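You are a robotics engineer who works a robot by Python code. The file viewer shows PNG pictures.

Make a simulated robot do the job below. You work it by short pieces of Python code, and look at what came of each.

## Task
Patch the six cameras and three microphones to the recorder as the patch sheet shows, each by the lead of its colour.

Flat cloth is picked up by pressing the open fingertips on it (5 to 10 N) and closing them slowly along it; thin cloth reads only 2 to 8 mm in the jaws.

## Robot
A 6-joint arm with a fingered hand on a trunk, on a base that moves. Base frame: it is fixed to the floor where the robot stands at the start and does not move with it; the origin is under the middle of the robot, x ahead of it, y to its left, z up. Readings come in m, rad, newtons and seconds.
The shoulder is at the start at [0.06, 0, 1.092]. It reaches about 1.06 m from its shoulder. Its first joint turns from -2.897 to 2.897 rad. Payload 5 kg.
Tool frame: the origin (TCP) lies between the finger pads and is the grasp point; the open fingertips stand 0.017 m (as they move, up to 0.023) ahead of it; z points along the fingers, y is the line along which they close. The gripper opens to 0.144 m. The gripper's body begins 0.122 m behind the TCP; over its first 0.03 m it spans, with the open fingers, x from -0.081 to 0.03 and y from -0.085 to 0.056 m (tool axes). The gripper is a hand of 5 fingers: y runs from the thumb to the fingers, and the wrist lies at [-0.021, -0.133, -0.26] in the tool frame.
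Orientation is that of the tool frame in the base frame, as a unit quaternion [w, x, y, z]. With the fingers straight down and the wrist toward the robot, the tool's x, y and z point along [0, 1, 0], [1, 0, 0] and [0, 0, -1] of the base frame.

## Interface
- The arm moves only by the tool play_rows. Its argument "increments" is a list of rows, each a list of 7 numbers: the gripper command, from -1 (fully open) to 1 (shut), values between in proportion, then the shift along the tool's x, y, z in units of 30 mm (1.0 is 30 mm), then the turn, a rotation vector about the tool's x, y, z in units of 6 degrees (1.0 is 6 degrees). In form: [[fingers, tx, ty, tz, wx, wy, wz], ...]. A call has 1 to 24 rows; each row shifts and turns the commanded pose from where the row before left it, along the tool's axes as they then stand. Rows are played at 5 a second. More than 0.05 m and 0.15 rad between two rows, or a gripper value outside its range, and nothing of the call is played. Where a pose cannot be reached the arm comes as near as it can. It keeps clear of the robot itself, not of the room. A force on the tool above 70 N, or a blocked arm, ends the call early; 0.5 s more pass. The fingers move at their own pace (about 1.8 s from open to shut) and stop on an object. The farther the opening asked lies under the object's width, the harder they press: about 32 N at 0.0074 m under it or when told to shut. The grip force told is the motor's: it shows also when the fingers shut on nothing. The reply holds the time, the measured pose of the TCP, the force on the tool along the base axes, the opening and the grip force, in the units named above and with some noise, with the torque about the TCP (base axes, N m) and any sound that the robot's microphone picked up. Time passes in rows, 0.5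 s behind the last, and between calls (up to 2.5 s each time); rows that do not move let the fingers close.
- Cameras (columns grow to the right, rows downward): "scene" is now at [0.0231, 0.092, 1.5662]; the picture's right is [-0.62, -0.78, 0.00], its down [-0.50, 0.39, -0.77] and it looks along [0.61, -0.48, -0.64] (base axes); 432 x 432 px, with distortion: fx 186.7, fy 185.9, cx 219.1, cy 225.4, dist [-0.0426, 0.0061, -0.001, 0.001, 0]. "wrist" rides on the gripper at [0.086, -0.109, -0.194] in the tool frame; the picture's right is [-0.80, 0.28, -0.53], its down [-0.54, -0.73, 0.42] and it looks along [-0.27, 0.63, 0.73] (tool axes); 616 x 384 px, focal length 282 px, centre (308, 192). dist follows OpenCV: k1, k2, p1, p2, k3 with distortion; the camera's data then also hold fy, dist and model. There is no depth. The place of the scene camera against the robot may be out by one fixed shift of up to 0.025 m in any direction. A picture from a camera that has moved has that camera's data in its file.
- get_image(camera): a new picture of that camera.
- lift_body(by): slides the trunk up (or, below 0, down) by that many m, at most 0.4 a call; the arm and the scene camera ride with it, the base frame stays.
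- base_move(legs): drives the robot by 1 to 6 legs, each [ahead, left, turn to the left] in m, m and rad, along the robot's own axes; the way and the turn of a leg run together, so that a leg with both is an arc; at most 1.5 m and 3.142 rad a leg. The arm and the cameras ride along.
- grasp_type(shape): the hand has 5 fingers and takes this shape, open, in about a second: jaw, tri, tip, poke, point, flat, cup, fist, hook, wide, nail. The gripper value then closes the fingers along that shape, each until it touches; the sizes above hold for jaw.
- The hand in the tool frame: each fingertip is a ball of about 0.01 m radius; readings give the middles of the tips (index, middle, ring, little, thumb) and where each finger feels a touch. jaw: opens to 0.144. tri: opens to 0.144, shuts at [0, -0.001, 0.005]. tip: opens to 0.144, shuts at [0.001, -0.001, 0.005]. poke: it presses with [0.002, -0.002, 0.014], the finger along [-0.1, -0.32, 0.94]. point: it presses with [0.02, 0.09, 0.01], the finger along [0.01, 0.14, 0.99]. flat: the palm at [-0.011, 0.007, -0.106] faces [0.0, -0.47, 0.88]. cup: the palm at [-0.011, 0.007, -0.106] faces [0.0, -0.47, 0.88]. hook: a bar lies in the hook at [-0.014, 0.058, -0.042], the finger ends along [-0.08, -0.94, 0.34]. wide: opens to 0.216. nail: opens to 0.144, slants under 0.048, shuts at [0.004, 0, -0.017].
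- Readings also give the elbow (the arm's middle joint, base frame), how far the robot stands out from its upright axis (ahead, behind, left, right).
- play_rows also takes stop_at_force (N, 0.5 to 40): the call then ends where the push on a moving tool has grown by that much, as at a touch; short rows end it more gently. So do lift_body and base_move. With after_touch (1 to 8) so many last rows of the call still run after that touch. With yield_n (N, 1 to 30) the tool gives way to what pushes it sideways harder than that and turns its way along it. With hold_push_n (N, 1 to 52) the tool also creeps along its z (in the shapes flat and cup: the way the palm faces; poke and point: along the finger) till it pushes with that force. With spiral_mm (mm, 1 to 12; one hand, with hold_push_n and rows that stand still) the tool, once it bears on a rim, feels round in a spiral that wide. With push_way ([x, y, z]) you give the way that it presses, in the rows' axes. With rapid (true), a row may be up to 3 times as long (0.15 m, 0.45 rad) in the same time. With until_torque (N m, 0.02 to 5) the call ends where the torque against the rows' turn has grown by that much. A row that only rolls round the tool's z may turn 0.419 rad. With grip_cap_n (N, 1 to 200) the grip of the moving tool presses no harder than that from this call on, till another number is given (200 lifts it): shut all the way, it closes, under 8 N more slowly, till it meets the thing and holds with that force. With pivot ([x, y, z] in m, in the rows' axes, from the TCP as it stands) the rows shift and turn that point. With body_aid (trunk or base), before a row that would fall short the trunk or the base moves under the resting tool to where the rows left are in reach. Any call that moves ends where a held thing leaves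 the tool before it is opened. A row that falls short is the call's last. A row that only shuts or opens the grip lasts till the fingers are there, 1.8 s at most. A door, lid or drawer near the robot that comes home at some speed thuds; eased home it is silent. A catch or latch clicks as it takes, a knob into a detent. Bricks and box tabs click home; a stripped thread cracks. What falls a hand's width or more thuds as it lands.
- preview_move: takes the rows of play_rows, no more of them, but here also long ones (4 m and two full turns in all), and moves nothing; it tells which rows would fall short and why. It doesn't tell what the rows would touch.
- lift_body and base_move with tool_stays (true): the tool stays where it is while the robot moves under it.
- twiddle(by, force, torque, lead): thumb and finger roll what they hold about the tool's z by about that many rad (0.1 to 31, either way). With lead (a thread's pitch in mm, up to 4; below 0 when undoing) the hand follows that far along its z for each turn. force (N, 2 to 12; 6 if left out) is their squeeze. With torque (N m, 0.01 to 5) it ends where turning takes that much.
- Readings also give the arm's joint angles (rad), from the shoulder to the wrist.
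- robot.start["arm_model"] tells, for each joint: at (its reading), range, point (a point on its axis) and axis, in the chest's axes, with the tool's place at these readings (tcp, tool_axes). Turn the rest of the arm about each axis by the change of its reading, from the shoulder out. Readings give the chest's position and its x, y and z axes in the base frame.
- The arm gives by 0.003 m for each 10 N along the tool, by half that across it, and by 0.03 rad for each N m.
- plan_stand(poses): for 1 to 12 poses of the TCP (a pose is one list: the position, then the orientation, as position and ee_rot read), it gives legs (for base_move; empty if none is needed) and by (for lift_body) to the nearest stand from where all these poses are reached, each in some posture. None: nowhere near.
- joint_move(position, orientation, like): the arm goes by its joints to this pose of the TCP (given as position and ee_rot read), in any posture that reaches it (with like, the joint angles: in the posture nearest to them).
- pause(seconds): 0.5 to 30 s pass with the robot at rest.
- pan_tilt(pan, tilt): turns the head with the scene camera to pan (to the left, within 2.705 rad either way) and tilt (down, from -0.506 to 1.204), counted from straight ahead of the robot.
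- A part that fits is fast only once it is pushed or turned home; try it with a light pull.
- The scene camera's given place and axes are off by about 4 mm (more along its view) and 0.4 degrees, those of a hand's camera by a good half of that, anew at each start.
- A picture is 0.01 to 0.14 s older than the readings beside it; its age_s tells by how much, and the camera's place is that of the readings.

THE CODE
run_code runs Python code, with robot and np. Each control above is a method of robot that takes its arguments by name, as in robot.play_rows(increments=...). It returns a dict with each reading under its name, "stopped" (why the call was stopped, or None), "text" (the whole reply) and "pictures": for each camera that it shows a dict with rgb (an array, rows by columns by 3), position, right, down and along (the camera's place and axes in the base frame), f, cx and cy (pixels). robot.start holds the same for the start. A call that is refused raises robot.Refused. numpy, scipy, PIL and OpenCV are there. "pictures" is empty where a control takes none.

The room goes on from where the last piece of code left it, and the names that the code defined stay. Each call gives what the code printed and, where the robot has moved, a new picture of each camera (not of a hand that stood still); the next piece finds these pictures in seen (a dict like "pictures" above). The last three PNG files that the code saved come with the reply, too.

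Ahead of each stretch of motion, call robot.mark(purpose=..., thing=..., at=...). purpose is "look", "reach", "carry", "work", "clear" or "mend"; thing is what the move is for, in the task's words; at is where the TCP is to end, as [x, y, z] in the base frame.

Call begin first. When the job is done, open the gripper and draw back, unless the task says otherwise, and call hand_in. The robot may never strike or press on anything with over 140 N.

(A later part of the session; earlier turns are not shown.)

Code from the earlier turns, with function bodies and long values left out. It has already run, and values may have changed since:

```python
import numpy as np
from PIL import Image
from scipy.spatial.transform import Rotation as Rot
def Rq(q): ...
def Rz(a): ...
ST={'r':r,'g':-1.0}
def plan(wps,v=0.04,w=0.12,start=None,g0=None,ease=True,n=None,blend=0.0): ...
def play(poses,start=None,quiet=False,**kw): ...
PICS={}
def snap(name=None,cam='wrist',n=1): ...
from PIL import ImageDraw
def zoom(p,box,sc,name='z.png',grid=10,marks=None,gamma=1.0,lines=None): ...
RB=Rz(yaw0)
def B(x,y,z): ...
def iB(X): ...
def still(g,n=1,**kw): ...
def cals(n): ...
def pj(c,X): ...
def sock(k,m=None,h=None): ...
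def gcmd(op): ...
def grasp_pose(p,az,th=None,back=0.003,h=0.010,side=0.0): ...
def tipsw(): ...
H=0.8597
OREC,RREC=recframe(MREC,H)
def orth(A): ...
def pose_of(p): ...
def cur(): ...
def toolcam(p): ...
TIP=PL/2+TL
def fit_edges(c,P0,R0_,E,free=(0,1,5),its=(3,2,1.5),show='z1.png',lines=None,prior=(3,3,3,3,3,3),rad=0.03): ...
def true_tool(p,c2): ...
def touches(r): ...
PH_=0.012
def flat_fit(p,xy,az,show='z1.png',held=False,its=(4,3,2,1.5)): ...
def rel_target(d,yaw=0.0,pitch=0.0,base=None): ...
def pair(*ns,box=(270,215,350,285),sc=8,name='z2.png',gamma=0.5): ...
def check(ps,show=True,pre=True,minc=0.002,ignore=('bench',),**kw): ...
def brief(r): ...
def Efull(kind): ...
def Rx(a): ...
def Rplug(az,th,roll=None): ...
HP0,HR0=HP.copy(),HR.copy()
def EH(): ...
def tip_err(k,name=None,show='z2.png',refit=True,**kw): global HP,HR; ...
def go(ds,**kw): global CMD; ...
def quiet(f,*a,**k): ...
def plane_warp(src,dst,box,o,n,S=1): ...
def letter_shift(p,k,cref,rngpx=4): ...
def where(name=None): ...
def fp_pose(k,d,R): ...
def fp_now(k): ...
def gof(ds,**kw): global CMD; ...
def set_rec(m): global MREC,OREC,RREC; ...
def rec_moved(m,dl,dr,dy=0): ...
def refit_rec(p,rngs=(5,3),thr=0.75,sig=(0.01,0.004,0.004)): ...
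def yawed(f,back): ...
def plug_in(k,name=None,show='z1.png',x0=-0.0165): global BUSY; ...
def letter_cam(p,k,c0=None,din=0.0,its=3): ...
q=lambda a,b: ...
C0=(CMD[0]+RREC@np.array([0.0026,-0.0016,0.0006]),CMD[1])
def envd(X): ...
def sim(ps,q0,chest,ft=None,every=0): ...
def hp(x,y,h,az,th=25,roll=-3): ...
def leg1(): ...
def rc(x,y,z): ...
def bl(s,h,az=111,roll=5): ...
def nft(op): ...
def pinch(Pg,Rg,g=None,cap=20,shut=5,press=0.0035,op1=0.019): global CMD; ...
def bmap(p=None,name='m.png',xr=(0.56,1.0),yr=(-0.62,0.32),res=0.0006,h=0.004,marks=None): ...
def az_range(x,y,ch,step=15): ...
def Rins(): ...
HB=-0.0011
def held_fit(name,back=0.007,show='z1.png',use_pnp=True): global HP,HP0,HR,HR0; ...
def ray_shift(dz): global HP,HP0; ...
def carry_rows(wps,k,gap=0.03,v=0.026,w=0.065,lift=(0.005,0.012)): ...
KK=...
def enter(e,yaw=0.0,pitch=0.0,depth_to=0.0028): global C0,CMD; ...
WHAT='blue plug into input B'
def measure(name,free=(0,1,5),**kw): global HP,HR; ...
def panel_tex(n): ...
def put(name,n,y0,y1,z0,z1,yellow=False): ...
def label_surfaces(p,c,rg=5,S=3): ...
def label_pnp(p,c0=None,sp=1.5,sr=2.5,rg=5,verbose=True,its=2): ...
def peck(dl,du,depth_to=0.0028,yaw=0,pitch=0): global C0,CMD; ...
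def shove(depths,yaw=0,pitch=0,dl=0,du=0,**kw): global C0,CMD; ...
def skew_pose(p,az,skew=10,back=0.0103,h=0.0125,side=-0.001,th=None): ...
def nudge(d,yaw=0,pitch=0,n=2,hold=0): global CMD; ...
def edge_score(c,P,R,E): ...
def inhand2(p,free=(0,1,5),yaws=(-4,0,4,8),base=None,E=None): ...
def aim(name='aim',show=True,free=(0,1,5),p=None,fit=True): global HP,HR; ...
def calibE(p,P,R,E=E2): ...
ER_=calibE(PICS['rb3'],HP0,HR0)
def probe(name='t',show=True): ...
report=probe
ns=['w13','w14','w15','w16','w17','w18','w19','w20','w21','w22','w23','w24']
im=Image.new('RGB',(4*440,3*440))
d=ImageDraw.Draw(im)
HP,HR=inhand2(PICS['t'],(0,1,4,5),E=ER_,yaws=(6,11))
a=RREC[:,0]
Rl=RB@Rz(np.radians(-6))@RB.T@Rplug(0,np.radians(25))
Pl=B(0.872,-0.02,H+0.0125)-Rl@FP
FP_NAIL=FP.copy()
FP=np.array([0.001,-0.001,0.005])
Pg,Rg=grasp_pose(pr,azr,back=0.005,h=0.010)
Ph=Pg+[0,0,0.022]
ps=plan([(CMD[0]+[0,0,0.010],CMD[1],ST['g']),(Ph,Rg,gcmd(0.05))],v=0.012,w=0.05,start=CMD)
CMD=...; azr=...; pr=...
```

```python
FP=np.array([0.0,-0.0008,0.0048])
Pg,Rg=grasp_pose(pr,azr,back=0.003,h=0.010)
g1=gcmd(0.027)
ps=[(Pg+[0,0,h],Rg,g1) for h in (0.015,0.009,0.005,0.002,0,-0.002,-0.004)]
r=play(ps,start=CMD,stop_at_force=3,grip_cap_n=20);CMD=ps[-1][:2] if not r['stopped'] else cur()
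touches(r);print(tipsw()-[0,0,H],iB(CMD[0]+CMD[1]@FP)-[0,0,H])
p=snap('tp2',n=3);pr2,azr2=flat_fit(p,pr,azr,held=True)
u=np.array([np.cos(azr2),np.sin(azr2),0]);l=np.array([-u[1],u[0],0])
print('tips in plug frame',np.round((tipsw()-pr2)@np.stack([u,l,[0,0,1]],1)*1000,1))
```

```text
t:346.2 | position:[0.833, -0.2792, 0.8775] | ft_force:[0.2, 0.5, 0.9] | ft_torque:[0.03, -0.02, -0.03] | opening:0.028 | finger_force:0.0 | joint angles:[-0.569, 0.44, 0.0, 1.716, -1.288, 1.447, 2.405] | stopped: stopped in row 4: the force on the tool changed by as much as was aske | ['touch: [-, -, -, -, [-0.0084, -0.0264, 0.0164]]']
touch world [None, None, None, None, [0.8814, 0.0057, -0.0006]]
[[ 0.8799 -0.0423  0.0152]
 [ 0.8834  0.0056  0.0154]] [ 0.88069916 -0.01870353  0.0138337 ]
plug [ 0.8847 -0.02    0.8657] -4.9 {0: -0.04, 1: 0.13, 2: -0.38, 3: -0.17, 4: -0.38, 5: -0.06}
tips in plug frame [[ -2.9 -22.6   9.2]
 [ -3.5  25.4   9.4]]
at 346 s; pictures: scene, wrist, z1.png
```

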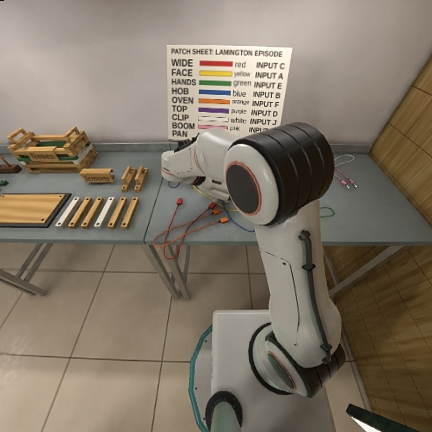

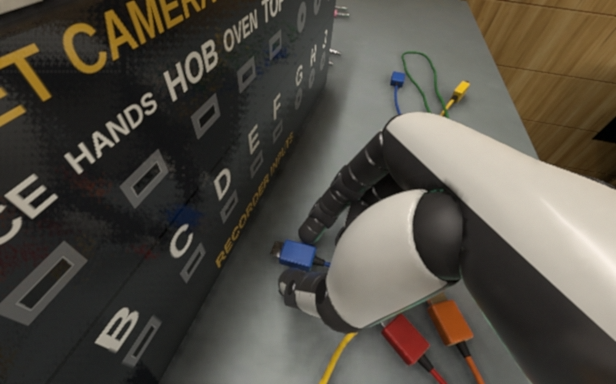

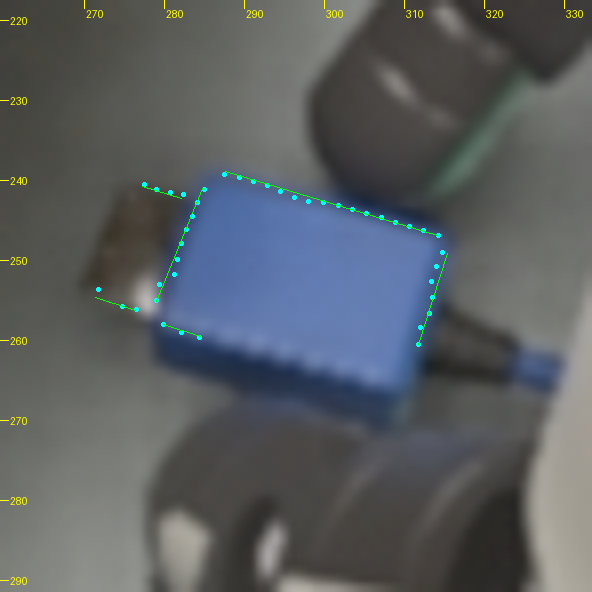

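```python
P0=CMD[0].copy();Pc,_=grasp_pose(pr2,azr2,back=0.003,h=0.010);P0[:2]=0.5*(Pc[:2]+Pg[:2])
g1=gcmd(0.021)
ps=[(P0-[0,0,0.001],Rg,g1),(P0-[0,0,0.003],Rg,g1),(P0-[0,0,0.0045],Rg,g1)]
r=play(ps,start=CMD,stop_at_force=10);CMD=ps[-1][:2] if not r['stopped'] else cur();touches(r);print(tipsw()-[0,0,H])
r=still(1.0,5);touches(r);print(tipsw()-[0,0,H],r['fingertips'])
p=snap('tp3',n=6);pr3,azr3=flat_fit(p,pr2,azr2,held=True)
```

```text
t:347.3 | position:[0.8333, -0.2773, 0.8775] | ft_force:[0.9, 0.3, 4.5] | ft_torque:[0.0, 0.0, 0.02] | opening:0.0225 | finger_force:12.0 | joint angles:[-0.569, 0.445, 0.0, 1.714, -1.29, 1.443, 2.41] | stopped:  | ['touch: [[0.0, 0.01, 0.0065], -, -, -, [-0.0002, -0.0111, 0.0052]]']
touch world [[0.8805, -0.0289, 0.0122], None, None, None, [0.8814, -0.0078, 0.0132]]
[[ 0.8787 -0.0347  0.0153]
 [ 0.8824 -0.      0.0164]]
t:348.5 | position:[0.8334, -0.2771, 0.8779] | ft_force:[0.2, -0.4, 7.3] | mean force:[0.06, -0.06, 6.41] | ft_torque:[-0.05, 0.0, 0.02] | opening:0.0199 | finger_force:20.0 | joint angles:[-0.569, 0.445, 0.0, 1.714, -1.29, 1.443, 2.41] | stopped:  | ['touch: [[0.0008, 0.0097, 0.0061], -, -, -, [-0.0011, -0.0104, 0.006]]']
touch world [[0.881, -0.0284, 0.0133], None, None, None, [0.881, -0.0082, 0.0125]]
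[[ 0.8804 -0.0345  0.0143]
 [ 0.8824  0.0002  0.0169]] [[0.0015, 0.0168, 0.0052], [-0.012, -0.0024, -0.084], [-0.0352, -0.0064, -0.0927], [-0.0521, -0.0084, -0.0996], [0.0021, -0.018, 0.0026]]
plug [ 0.8847 -0.0156  0.8657] -6.7 {0: -0.04, 1: 0.28, 2: -0.35, 3: -0.0, 4: -0.07, 5: 0.02}
at 349 s; pictures: scene, wrist, z1.png
```

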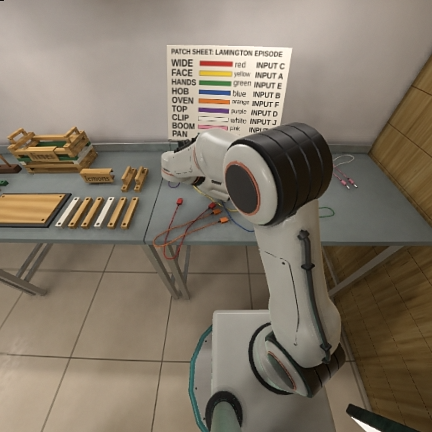

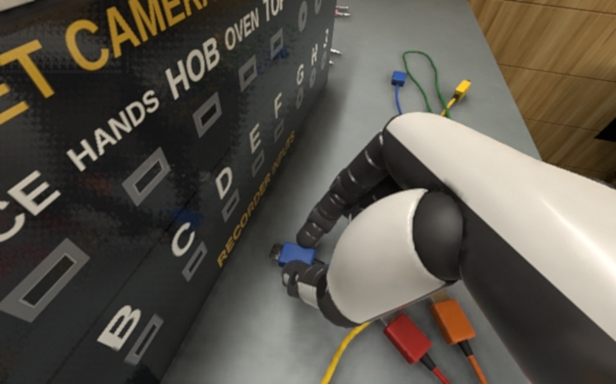

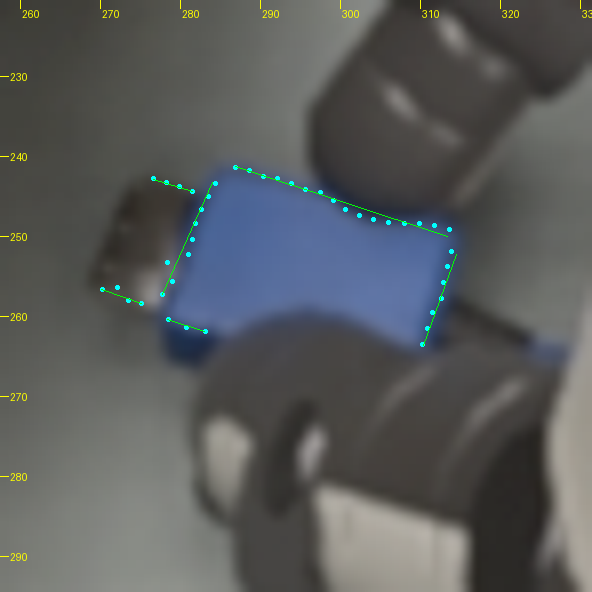

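```python
def held_fit2(name,pr,azr,E=None):
    global HP,HR,HP0,HR0
    p=snap(name,n=6);Pw,Rw=pose_of(p);r=ST['r'];P2,R2=np.array(r['position']),Rq(r['ee_rot']);Pw=(Pw+P2)/2;Rw=orth((Rw+R2+2*CMD[1])/4)
    P0_=Rw.T@(B(pr[0],pr[1],H+PH_/2+HB)-Pw);Rp=Rw.T@RB@Rz(azr)
    HP,HR,info=fit_edges(toolcam(p),P0_,Rp,E or EH(),show='z1.png',its=(3,2,1.5),prior=(6,)*6);HP0,HR0=HP.copy(),HR.copy()
    print('held',np.round(HR.T@(HP-FP)*1000,2),info);return p
ET=[((12,-9.7,5.75),(4,-9.7,5.75),8),((13.6,-7,5.75),(13.6,7,5.75),9),((-13.6,-6,5.75),(-13.6,4,5.75),7),((16,-6.7,2.2),(20.5,-6.7,2.2),4),((16,7,2.2),(20.5,7,2.2),4)]
p=held_fit2('tp3',pr3,azr3,ET)
ps=[(CMD[0]+[0,0,h],CMD[1],1) for h in (0.004,0.008)]
r=play(ps,start=CMD);CMD=ps[-1][:2];touches(r);print(tipsw()-[0,0,H])
p=snap('tp4',n=4)
r=robot.pause(seconds=2);ST['r']=r;brief(r);touches(r);print(tipsw()-[0,0,H])
p=snap('tp5',n=4)
pair('tp3','tp4','tp5',box=(262,222,332,292),sc=8)
```

```text
held [ 4.33  1.37 -9.09] {0: -0.04, 1: 0.14, 2: -0.27, 3: -0.25, 4: 0.27}
t:349.2 | position:[0.8331, -0.2768, 0.8817] | ft_force:[0.0, -1.2, -0.4] | ft_torque:[0.01, 0.01, 0.01] | opening:0.0196 | finger_force:20.2 | joint angles:[-0.569, 0.438, 0.0, 1.709, -1.29, 1.456, 2.395] | stopped:  | ['touch: [[-0.0003, 0.0096, 0.0077], -, -, -, [-0.002, -0.0098, 0.0065]]']
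touch world [[0.8805, -0.0281, 0.0152], None, None, None, [0.88, -0.0086, 0.0154]]
[[ 0.8802 -0.0347  0.018 ]
 [ 0.8808 -0.0008  0.0198]]
t:351.2 | position:[0.8333, -0.2773, 0.8832] | ft_force:[0.1, 0.3, 2.3] | mean force:[0.26, -0.05, 2.05] | ft_torque:[0.05, -0.02, -0.03] | opening:0.0152 | finger_force:19.7 | joint angles:[-0.569, 0.436, 0.0, 1.709, -1.288, 1.456, 2.393] | stopped:  | ['touch: [[-0.0032, 0.0079, 0.0113], -, -, -, [-0.006, -0.0089, 0.0107]]']
touch world [[0.8803, -0.0268, 0.0121], None, None, None, [0.8789, -0.0098, 0.0112]]
[[ 0.8803 -0.0277  0.0223]
 [ 0.8795 -0.0086  0.0226]]
at 351 s; pictures: scene, wrist, z1.png, z2.png
```

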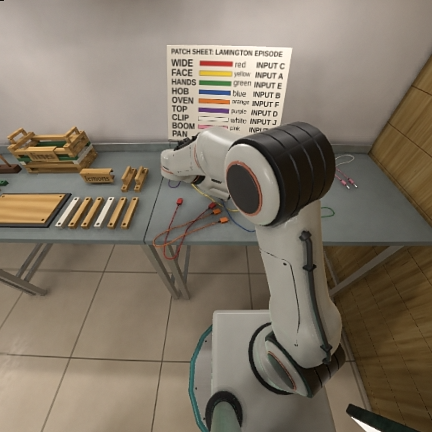

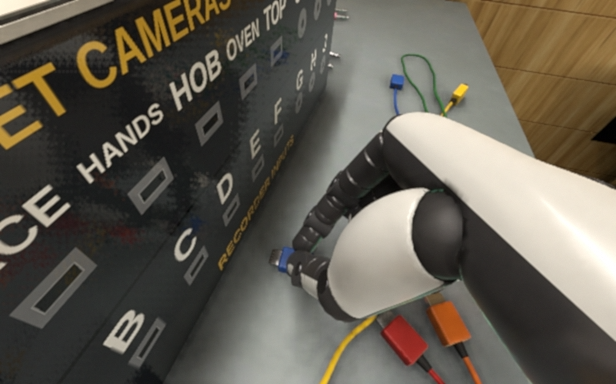

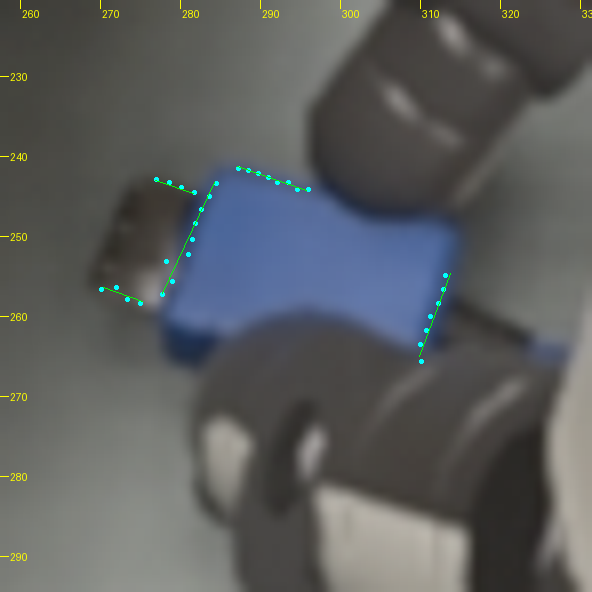

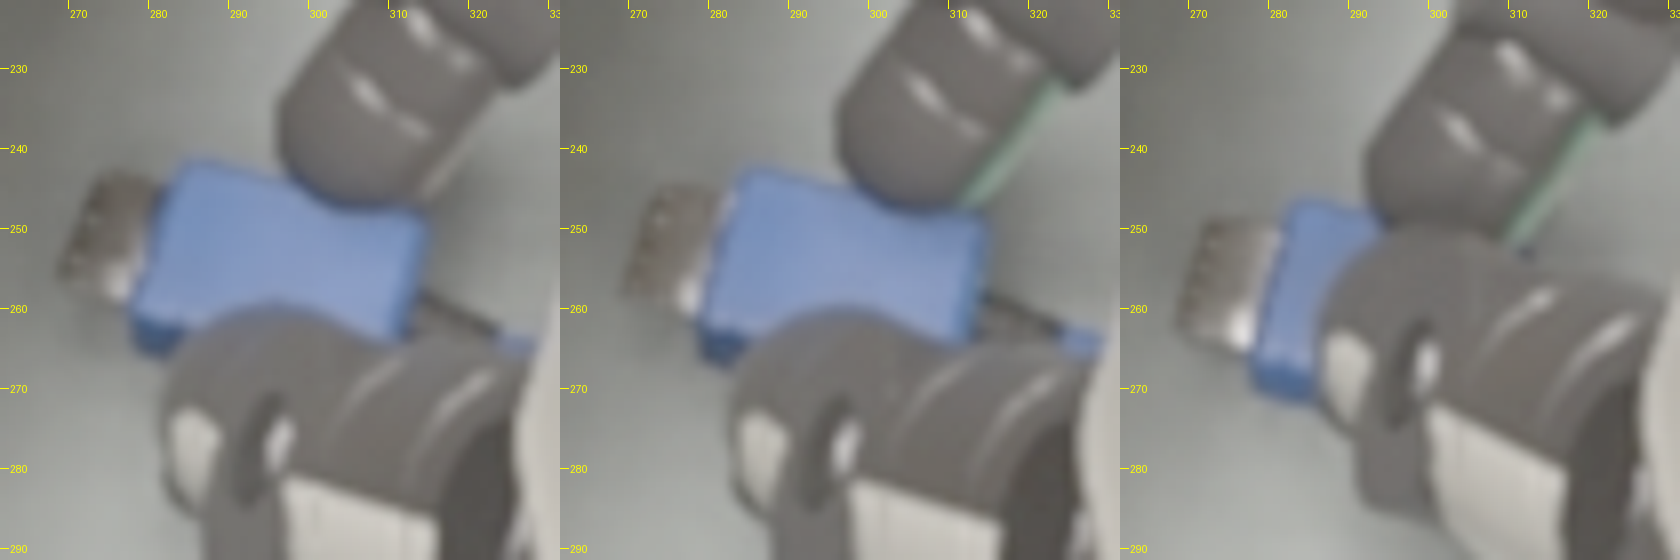

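```python
ps=[(CMD[0]+[0,0,0.002],CMD[1],gcmd(0.03)),(CMD[0]+[0,0,0.008],CMD[1],gcmd(0.04))]
robot.mark(purpose='mend',thing='blue lead: regrip with the nail pinch, thumb raised',at=Pg.tolist())
r=play(ps,start=CMD);CMD=ps[-1][:2]
r=robot.grasp_type(shape='nail');ST['r']=r;ST['g']=-1
FP=FP_NAIL.copy();TH=np.radians(25);ROLL=np.radians(1.5)
p=snap('rb5',n=3);pr,azr=flat_fit(p,pr3,azr3)
Pg,Rg=skew_pose(pr,azr,skew=3,back=0.006,h=0.0125)
g=gcmd(0.03)
ps=plan([(Pg+[0,0,0.014],Rg,g)],v=0.006,w=0.04,start=CMD,g0=-1,n=6)
if check(ps):
    r=play(ps,start=CMD);CMD=ps[-1][:2]
    if r['opening']>0.033: r=still(g,1)
    p=snap('rb6',n=3);pr,azr=flat_fit(p,pr,azr,held=True);print(tipsw()-[0,0,H])
```

```text
t:352.1 | position:[0.8335, -0.2779, 0.8921] | ft_force:[-0.5, -0.2, 0.3] | ft_torque:[0.02, -0.02, -0.02] | opening:0.0374 | finger_force:0.1 | joint angles:[-0.567, 0.426, 0.0, 1.7, -1.29, 1.47, 2.372] | stopped:  | []
plug [ 0.8849 -0.0165  0.8657] -1.2 {0: 0.0, 1: 0.25, 2: -0.18, 3: -0.23, 4: -0.48, 5: -0.16}
6 rows; ikerr 0.0 max dq 0.03 end q [-0.53  0.43  1.71 -1.21  1.35  2.26] {'bench': (-0.005, 5), 'rec': (0.033, 5), 'sheet': (0.051, 5)}
t:355.3 | position:[0.8376, -0.2767, 0.8708] | ft_force:[0.6, -0.4, 0.4] | ft_torque:[-0.03, 0.01, 0.01] | opening:0.0358 | finger_force:13.0 | joint angles:[-0.531, 0.419, 0.0, 1.723, -1.21, 1.349, 2.265] | stopped:  | []
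t:356.0 | position:[0.8379, -0.2769, 0.8706] | ft_force:[-0.1, -0.1, -1.2] | mean force:[0.18, 0.04, -0.17] | ft_torque:[-0.01, 0.0, 0.03] | opening:0.0279 | finger_force:0.0 | joint angles:[-0.531, 0.421, 0.0, 1.721, -1.21, 1.349, 2.265] | stopped:  | []
plug [ 0.8842 -0.0162  0.8657] -2.2 {0: 0.04, 1: 0.33, 2: -0.28, 3: -0.22, 4: -0.34, 5: 0.01}
[[ 0.8786 -0.0425  0.0278]
 [ 0.8758  0.0082  0.0309]]
at 356 s; pictures: scene, wrist, z1.png
```

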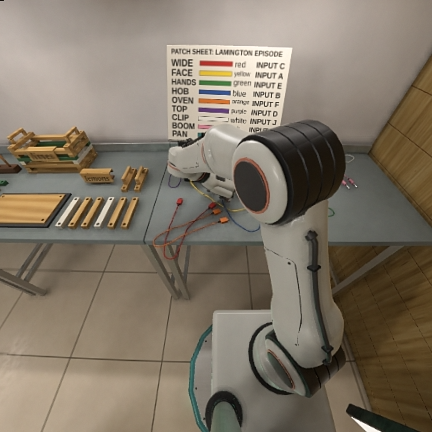

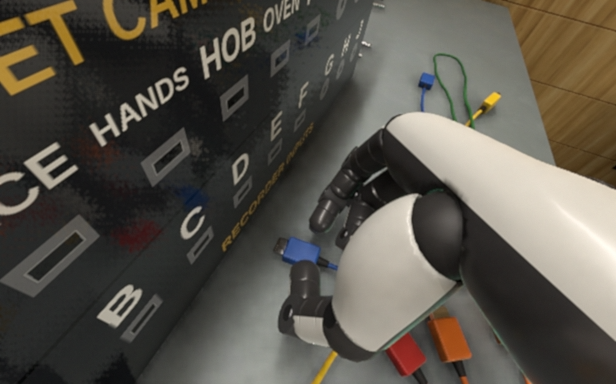

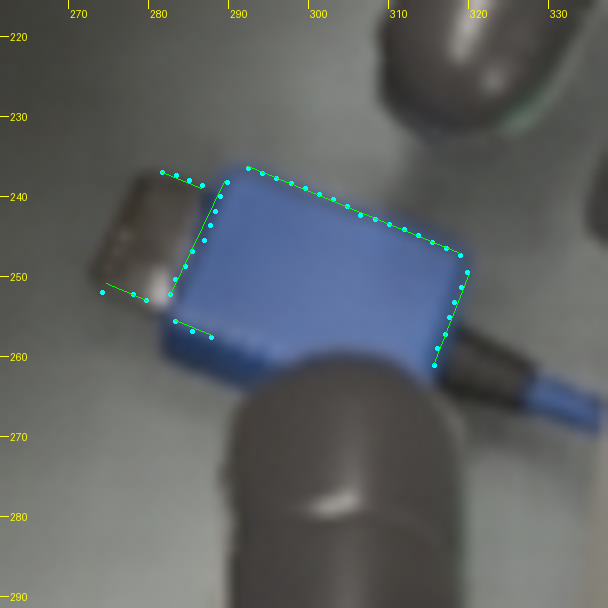

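```python
Pg,Rg=skew_pose(pr,azr,skew=3,back=0.006,h=0.0125)
ok=pinch(Pg,Rg,g=gcmd(0.028),press=0.003)
if ok:
    p=held_fit('rb7',back=0.006);zoom(p,(255,200,345,295),9,'z2.png',gamma=0.6)
```

```text
t:359.9 | position:[0.8375, -0.2769, 0.8548] | ft_force:[-0.2, -0.6, 3.0] | mean force:[-0.34, 0.06, 1.98] | ft_torque:[-0.04, -0.01, -0.03] | opening:0.0155 | finger_force:19.9 | joint angles:[-0.534, 0.45, 0.0, 1.723, -1.211, 1.34, 2.302] | stopped:  | ['touch: [[0.0009, 0.0102, -0.0125], -, -, -, [0.0014, -0.0102, -0.0143]]']
touch world [[0.8776, -0.0276, 0.0065], None, None, None, [0.877, -0.0073, 0.0089]]
tips [0.0118 0.0147] tool [0.0045, 0.017, -0.0166] [0.0043, -0.0193, -0.0189]
held [ 7.46  1.55 -6.97] [-0.  -0.  -0.8] {0: -0.26, 1: 0.11, 2: -0.02, 3: 0.26, 4: -0.33, 5: 0.41, 6: 0.0} finger mid [0.9 0.6 1.3]
at 360 s; pictures: scene, wrist, z1.png, z2.png
```

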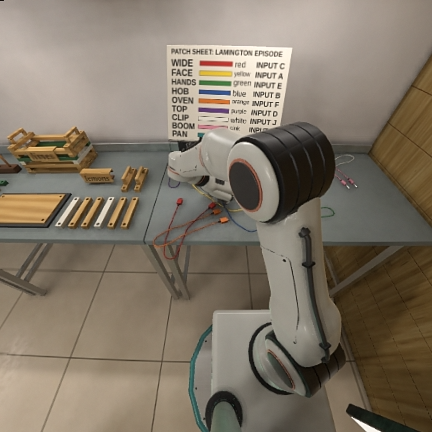

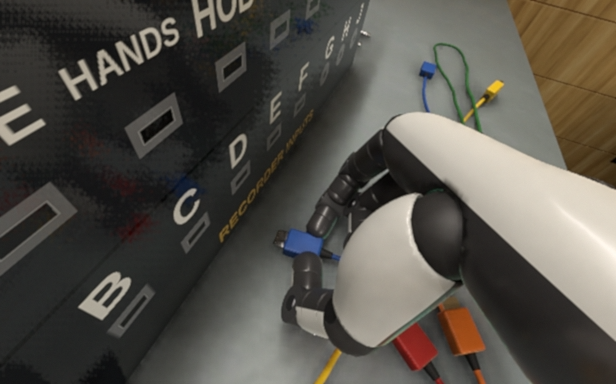

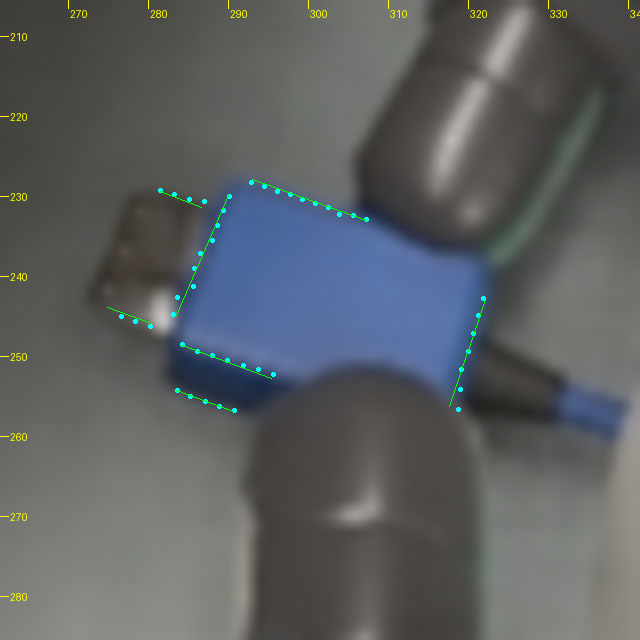

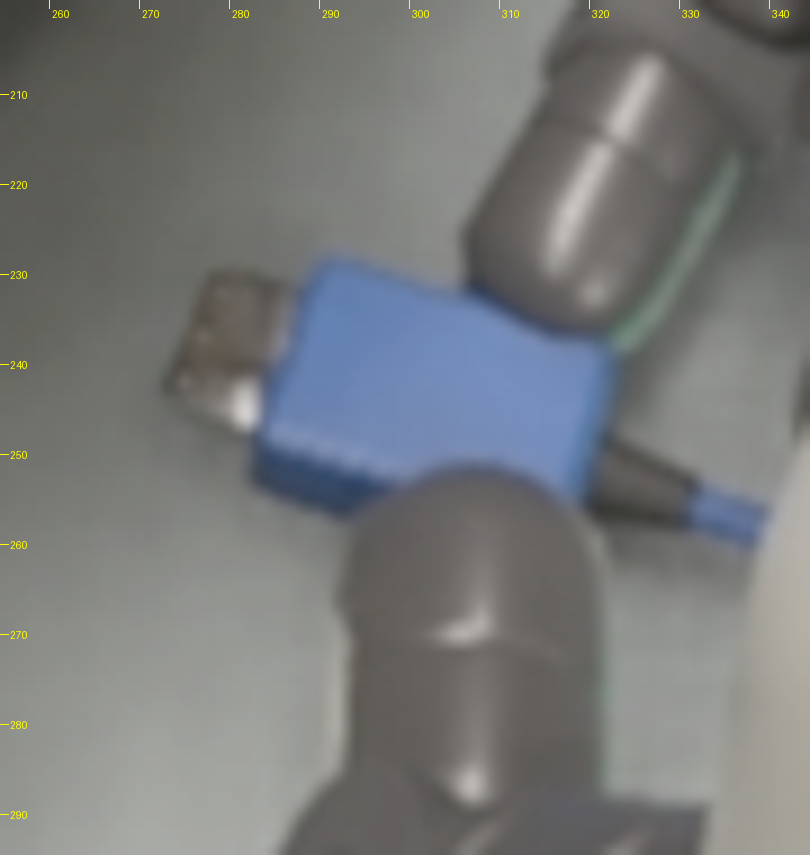

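```python
def pnp_dz(p):
    """how much higher the held (still lying) plug should be in the hand, by the labels"""
    c=label_pnp(p,verbose=False);Pt,Rt=true_tool(p,c);z=(Pt+Rt@HP)[2]-(H+PH_/2-0.0015)
    print('pnp: plug too high by',round(z*1000,2),'tilt',np.round(np.degrees(Rot.from_matrix(RREC.T@Rt@HR).as_rotvec()),1));return -z
dz=pnp_dz(PICS['rb7'])
ray_shift(np.clip(dz*0.5,-0.001,0.001))
ER_=calibE(PICS['rb7'],HP0,HR0)
def ins_pose(k,gap,off=(0,0),roll=0.0):
    R=RREC@Rx(np.radians(roll))@HR.T;tip=HP+HR[:,0]*TIP
    return sock(k)+RREC@np.array([-gap,off[0],off[1]])-R@tip,R
def aim(name='aim',show=True,free=(0,1,5),p=None,fit=True):
    global HP,HR
    p=p or snap(name,n=8)
    if fit:
        inhand2(p,(0,1,4,5),yaws=(0,),E=ER_);HP,HR=inhand2(p,free,yaws=(0,5),E=ER_)
    r=ST['r'];Pw,Rw=cur();P2,R2=np.array(r['position']),Rq(r['ee_rot'])
    c=label_pnp(p,verbose=False);Pt,Rt=true_tool(p,c);e=RREC.T@(Pt+Rt@(HP+HR[:,0]*TIP)-sock(KK));ang=np.degrees(Rot.from_matrix(RREC.T@Rt@HR).as_rotvec())
    t=HP+HR[:,0]*TIP;er=RREC.T@((P2+R2@t+Pw+Rw@t)/2-sock(KK))
    print('tip',np.round(e*1000,1),'ang',np.round(ang,1),'| by reading',np.round(er*1000,1),'| by cmd',np.round(RREC.T@(CMD[0]+CMD[1]@t-sock(KK))*1000,1),'F',np.round(RREC.T@np.array(r.get('mean force',r['ft_force'])),1),'op',r['opening'],'thumb x',r['fingertips'][4][0])
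    if show:
        X=sock(KK);q=lambda a,b:pj(c,X+RREC@np.array([0,a,b]))[0]
        sl=[[q(-a,-b),q(a,-b),q(a,b),q(-a,b),q(-a,-b)] for a,b in((.0074,.0027),(.0117,.0068))]
        zoom(c,(225,195,345,325),6,'z2.png',gamma=0.55,lines=sl+[pj(c,Pt+(HP+np.array([e_[0],e_[1]])*1e-3@HR.T)@Rt.T) for e_ in ER_])
    return e,ang
Pi,Ri=ins_pose('B',0.004,off=(0,-0.0005),roll=1.0)
P0,R0=CMD
ps=[(P0+[0,0,h],R0,1) for h in (0.005,0.012)]
ps+=plan([(P0+[0,0,0.04]+B(-0.003,0.01,0),R0,1),(Pi-RREC[:,0]*0.022+RREC[:,1]*-0.02+[0,0,0.012],Ri,1),(Pi-RREC[:,0]*0.008+[0,0,0.003],Ri,1),(Pi,Ri,1)],v=0.018,w=0.06,start=ps[-1][:2],g0=1,blend=1.0)
if check(ps):
    robot.mark(purpose='carry',thing='blue lead to input B',at=Pi.tolist())
    r=play(ps,start=CMD);CMD=ps[-1][:2]
    e,ang=aim()
```

```text
pnp: plug too high by 1.22 tilt [-0.   0.   5.3]
held now [ 7.5  1.3 -7.6]
11 rows; ikerr 0.0 max dq 0.08 end q [-0.63  0.66  1.26 -1.24  1.71  2.1 ] {'bench': (0.004, 0), 'rec': (0.022, 10), 'sheet': (0.035, 10)}
t:363.2 | position:[0.8989, -0.2003, 0.9056] | ft_force:[-0.2, 0.2, -0.9] | ft_torque:[-0.02, 0.02, -0.03] | opening:0.0148 | finger_force:20.2 | joint angles:[-0.625, 0.651, 0.0, 1.267, -1.241, 1.71, 2.1] | stopped:  | ['touch: [[0.0017, 0.0101, -0.0131], -, -, -, [0.0016, -0.0095, -0.0159]]']
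in hand [ 0.4  0.1 -0. ] [ 0.  -1.2  1.6] {0: 0.04, 1: -0.28, 2: 0.03, 3: 0.02, 4: 0.02, 5: -0.1, 6: 0.07, 7: -0.13, 8: 0.03} score [42.7]
in hand [ 0.4  0.1 -0. ] [-0.  0.  1.] {0: 0.05, 1: -0.24, 2: 0.06, 3: 0.01, 4: 0.01, 5: -0.11, 6: 0.1, 7: -0.08, 8: -0.09} score [42.7, 42.7]
tip [-4.4 -0.1  0.8] ang [0.9 0.2 0.8] | by reading [-4.9  1.2  0.5] | by cmd [-3.6  0.4 -0.5] F [-0.3  0.1 -0.9] op 0.0148 thumb x 0.0045
at 363 s; pictures: scene, wrist, z2.png
```

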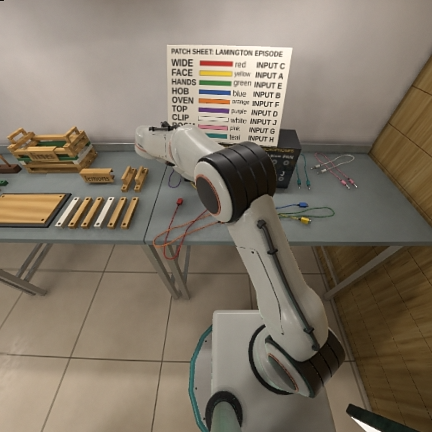

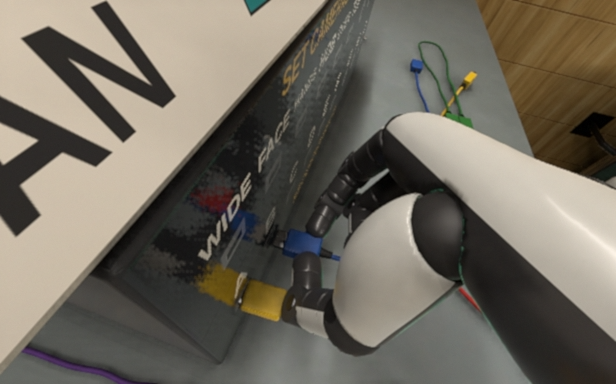

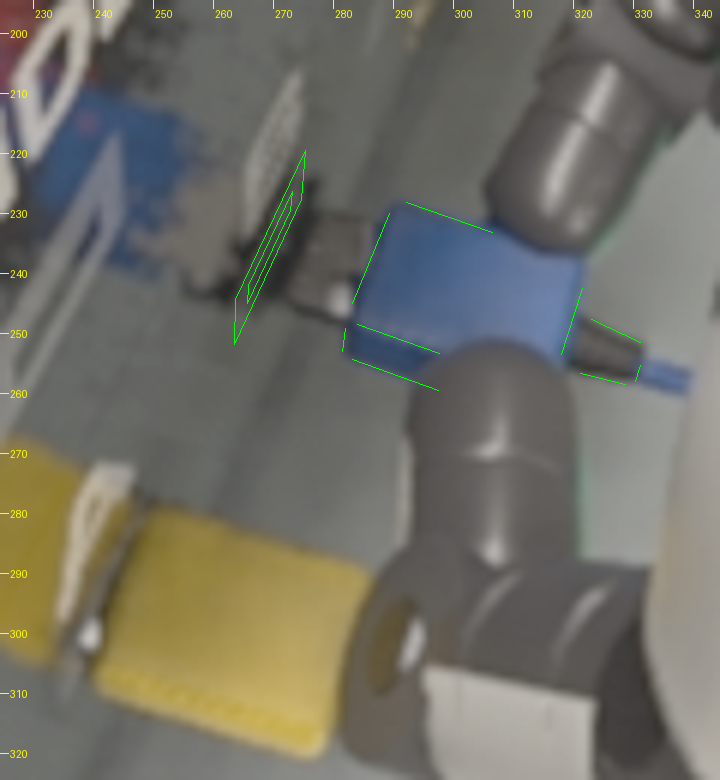

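```python
robot.mark(purpose='work',thing=WHAT,at=(CMD[0]+RREC[:,0]*0.012).tolist())
nudge([3.0,0.0,0.4],yaw=-0.3,n=2)
e,ang=aim()
```

```text
in hand [ 0.4  0.1 -0. ] [0.  0.5 0.8] {0: 0.06, 1: -0.11, 2: -0.0, 3: 0.0, 4: 0.12, 5: -0.09, 6: 0.05, 7: -0.12, 8: 0.01} score [42.7]
in hand [ 0.5  0.1 -0. ] [ 0. -0.  1.] {0: 0.06, 1: -0.15, 2: -0.01, 3: 0.01, 4: 0.13, 5: -0.08, 6: 0.04, 7: -0.11, 8: 0.06} score [42.7, 42.7]
tip [-1.6  0.8  0.8] ang [0.9 0.2 0.9] | by reading [-1.7  1.1  0.3] | by cmd [-0.5  0.5 -0.1] F [0.5 0.3 0. ] op 0.0148 thumb x 0.0045
at 364 s; pictures: scene, wrist, z2.png
```

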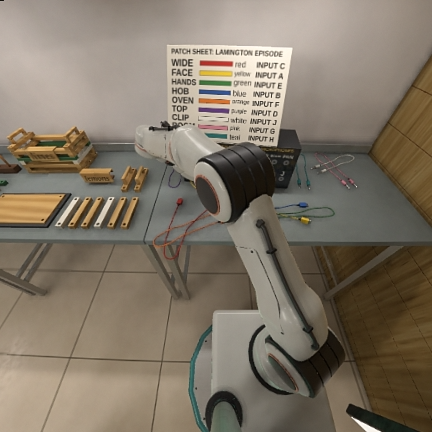

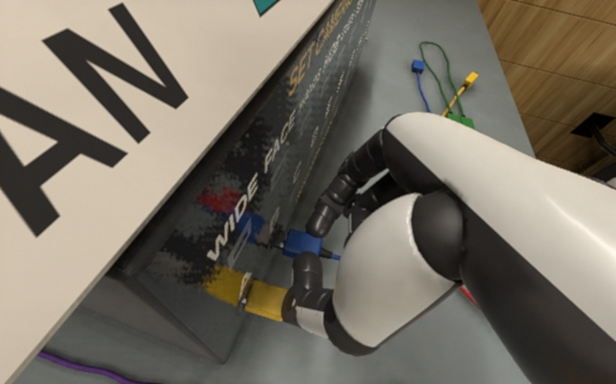

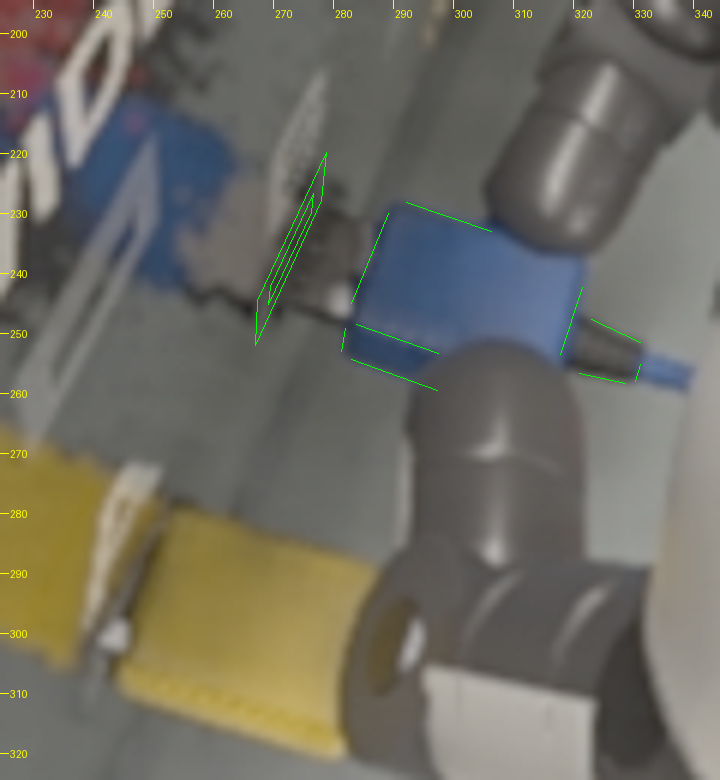

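```python
def enter(e,yaw=0.0,pitch=0.0,depth_to=0.0026):
    """from close before the panel (tip error e, m) to a light touch in the mouth; C0 becomes the pose with the tip at the panel"""
    global CMD,C0
    base=CMD;D=-e[0];out=[]
    for f,fl in (((0.3,0.6),(0.7,1)) if D>0.003 else ((0.3,1),)):
        out.append((*rel_target([D*f,-e[1]*fl,-e[2]*fl],yaw*fl,pitch*fl,base),1))
    C0=rel_target([D,-e[1],-e[2]],yaw,pitch,base)
    out+=[(C0[0]+RREC[:,0]*d,C0[1],1) for d in(0.0,0.0013,depth_to,depth_to,depth_to)]
    robot.mark(purpose='work',thing=WHAT,at=out[-1][0].tolist())
    r=play(out,start=CMD,quiet=True);CMD=out[-1][:2];return report()
o=enter(np.array([-0.0016,0.0007,0.0004]))
```

```text
F [-3.1 -0.2 -1. ] tip [1.3 1.1 1.3] FP [-28.8  -2.    9. ] | slip [-0.8  0.4  0. ] 2.1 thumb x 0.0028 T [ 0.02 -0.05  0.  ] []
at 365 s; pictures: scene, wrist, z1.png
```

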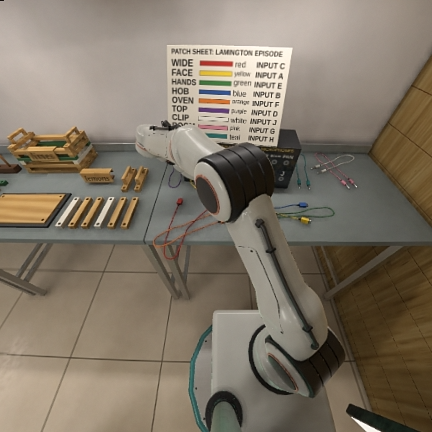

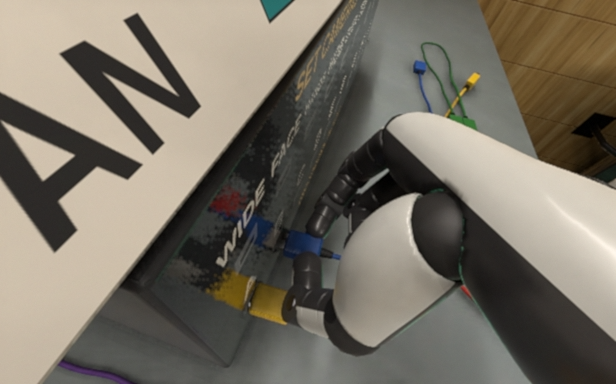

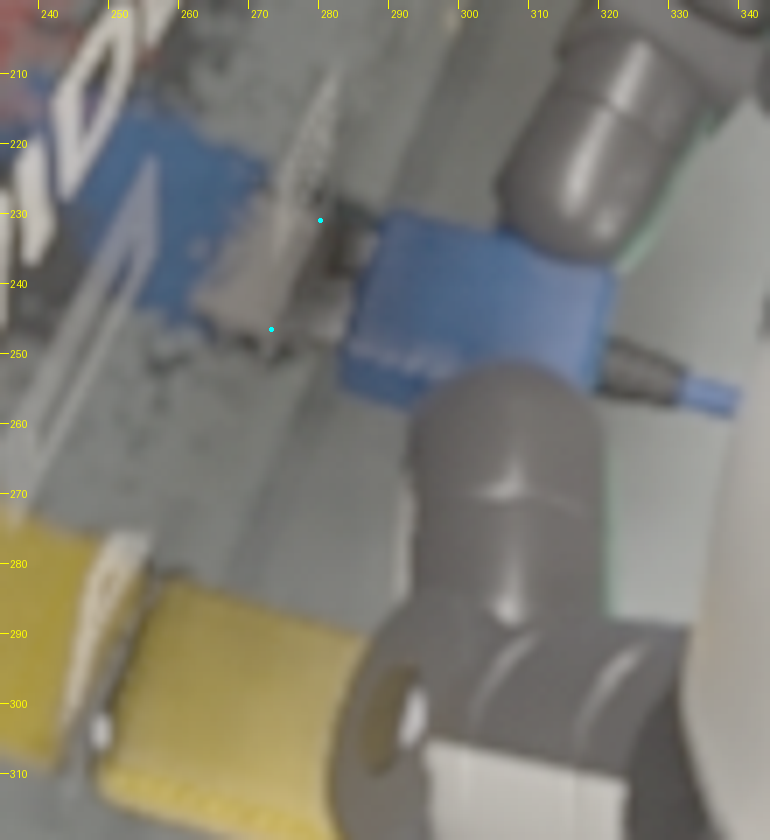

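```python
o=shove([3.5,4.8,6,6,6],yaw=-1.0,du=-1.0,dl=0.0)
```

```text
F [-7.5 -1.9  1.9] tip [2.5 0.9 1.2] FP [-27.   -1.9   8.8] | slip [-1.4  0.2 -0. ] 3.1 thumb x 0.0029 T [ 0.05 -0.12 -0.02] []
at 366 s; pictures: scene, wrist, z1.png
```

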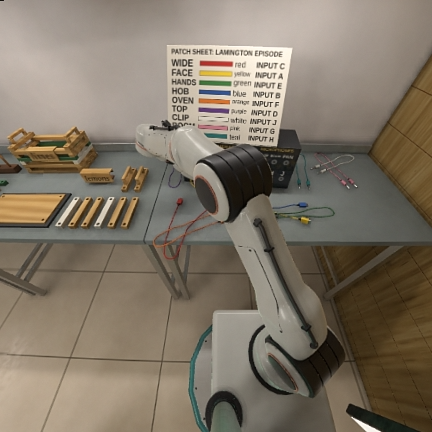

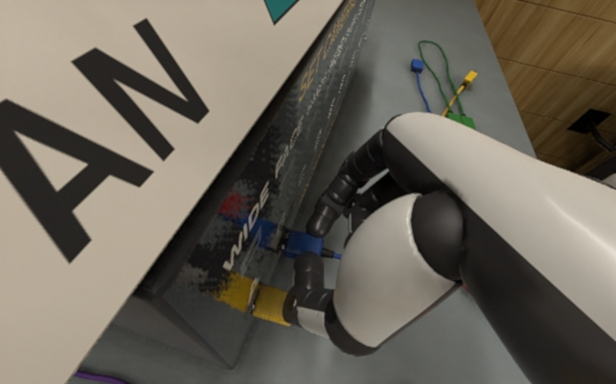

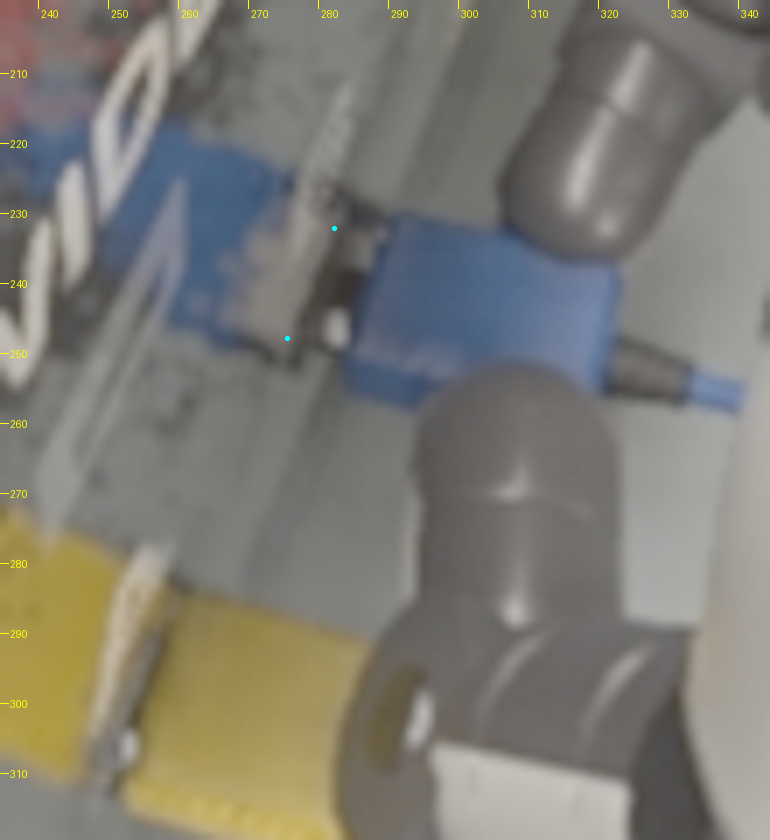

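```python
o=shove([7.3,8.6,10,10,10],yaw=-2.0,du=-0.3,dl=0.0)
```

```text
F [-12.2  -3.4   2.5] tip [8.7 0.6 1.6] FP [-24.5  -0.7   9.1] | slip [2.2 0.3 0. ] 2.4 thumb x 0.0013 T [ 0.04 -0.15  0.03] []
at 367 s; pictures: scene, wrist, z1.png
```

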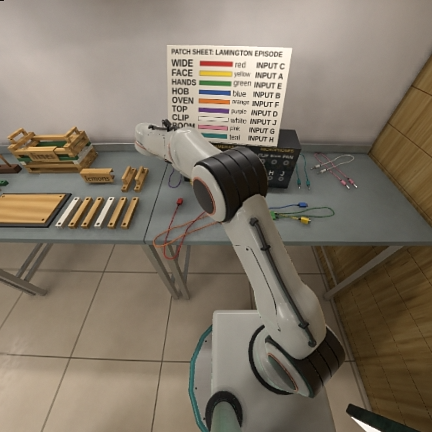

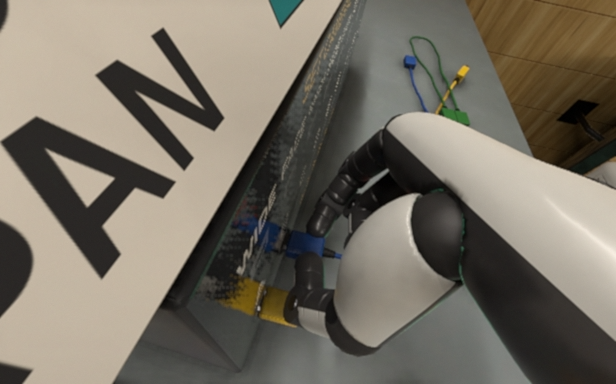

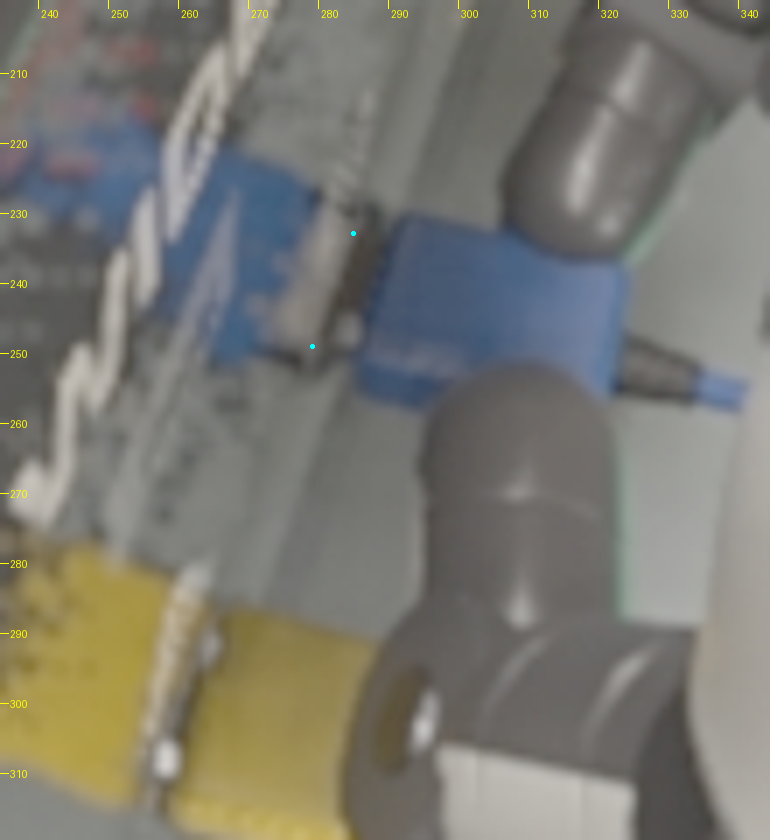

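```python
def probe(name='t',show=True):
    r=ST['r'];F=RREC.T@np.array(r.get('mean force',r['ft_force']));p=snap(name,n=6);c0=toolcam(p);best=[]
    for dx,y in ((0,0),(-2,3),(-4,4),(-6,4),(-8,4)):
        Rs=HR@Rz(np.radians(y));Pn,Rn,info=fit_edges(c0,HP+HR[:,0]*dx*1e-3,Rs,ER_,free=(0,1,5),show=None,its=(2,1.5),prior=(6,)*6);best.append((edge_score(c0,Pn,Rn,ER_),Pn,Rn))
    sc,Pn,Rn=max(best,key=lambda b:b[0])
    c=label_pnp(p,verbose=False);Pt,Rt=true_tool(p,c);e=RREC.T@(Pt+Rt@(Pn+Rn[:,0]*TIP)-sock(KK))*1000
    Pw,Rw=cur();P2,R2=np.array(r['position']),Rq(r['ee_rot']);fr=RREC.T@((Pw+Rw@FP+P2+R2@FP)/2-sock(KK))*1000
    print('F',np.round(F,1),'tip',np.round(e,1),'yaw',round(np.degrees(Rot.from_matrix(RREC.T@Rt@Rn).as_rotvec()[2]),1),'FP',np.round(RREC.T@(Pt+Rt@FP-sock(KK))*1000,1),'read',np.round(fr,1),'| slip',np.round(HR.T@(Pn-HP)*1000,1),round(np.degrees(Rot.from_matrix(HR.T@Rn).as_rotvec()[2]),1),f'({sc:.0f})','thumb x',r['fingertips'][4][0],'T',np.round(RREC.T@np.array(r['ft_torque']),2),[l for l in r['text'].split('\n') if 'heard' in l],(r['stopped'] or '')[:30])
    if show:
        X=sock(KK);q=lambda a,b:pj(c,X+RREC@np.array([0,a,b]))[0]
        zoom(p,(235,200,345,320),6,'z1.png',gamma=0.45,marks=[q(a,0) for a in(-.0074,.0074)])
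    return dict(F=F,e=e)
report=probe
o=probe(show=False)
o=shove([11.5,13,13,13],yaw=-0.5,du=0,dl=-0.5)
```

```text
F [-12.2  -3.4   2.5] tip [4.1 0.8 1.6] yaw 1.0 FP [-24.5  -0.7   9.1] read [-24.5  -0.5   8.9] | slip [-2.5 -0.1 -0. ] 3.4 (34) thumb x 0.0013 T [ 0.04 -0.15  0.03] [] 
F [-15.   -2.2   2.3] tip [4.8 1.  2. ] yaw 0.9 FP [-23.   -0.5   9.4] read [-22.8   0.5   8.9] | slip [-3.3 -0.  -0. ] 3.8 (34) thumb x 0.0013 T [ 0.01 -0.17 -0.01] []
at 368 s; pictures: scene, wrist, z1.png
```

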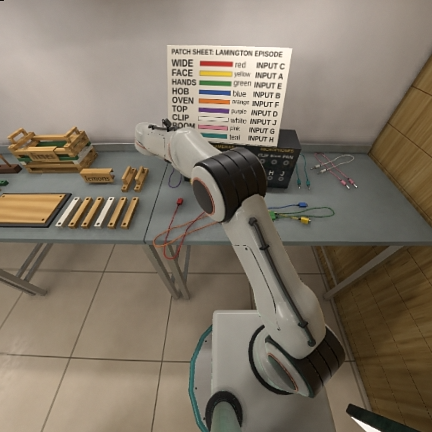

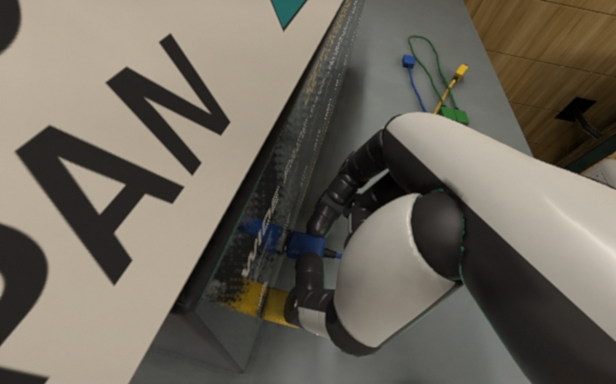

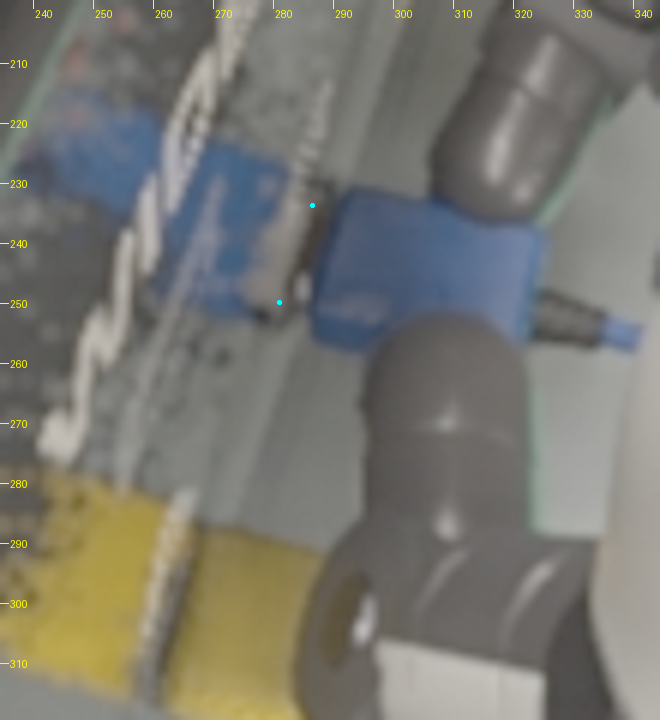

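```python
o=shove([14.5,16,16,16],yaw=0,du=-0.7,dl=-0.3)
```

```text
F [-12.4  -0.8   2.4] tip [8.6 0.9 1.6] yaw 0.0 FP [-19.8  -0.3   9. ] read [-19.5   0.6   7.8] | slip [-2.7  0.   0. ] 2.6 (32) thumb x 0.0025 T [ 0.05 -0.13  0.05] ['heard: snap']
at 369 s; pictures: scene, wrist, z1.png
```

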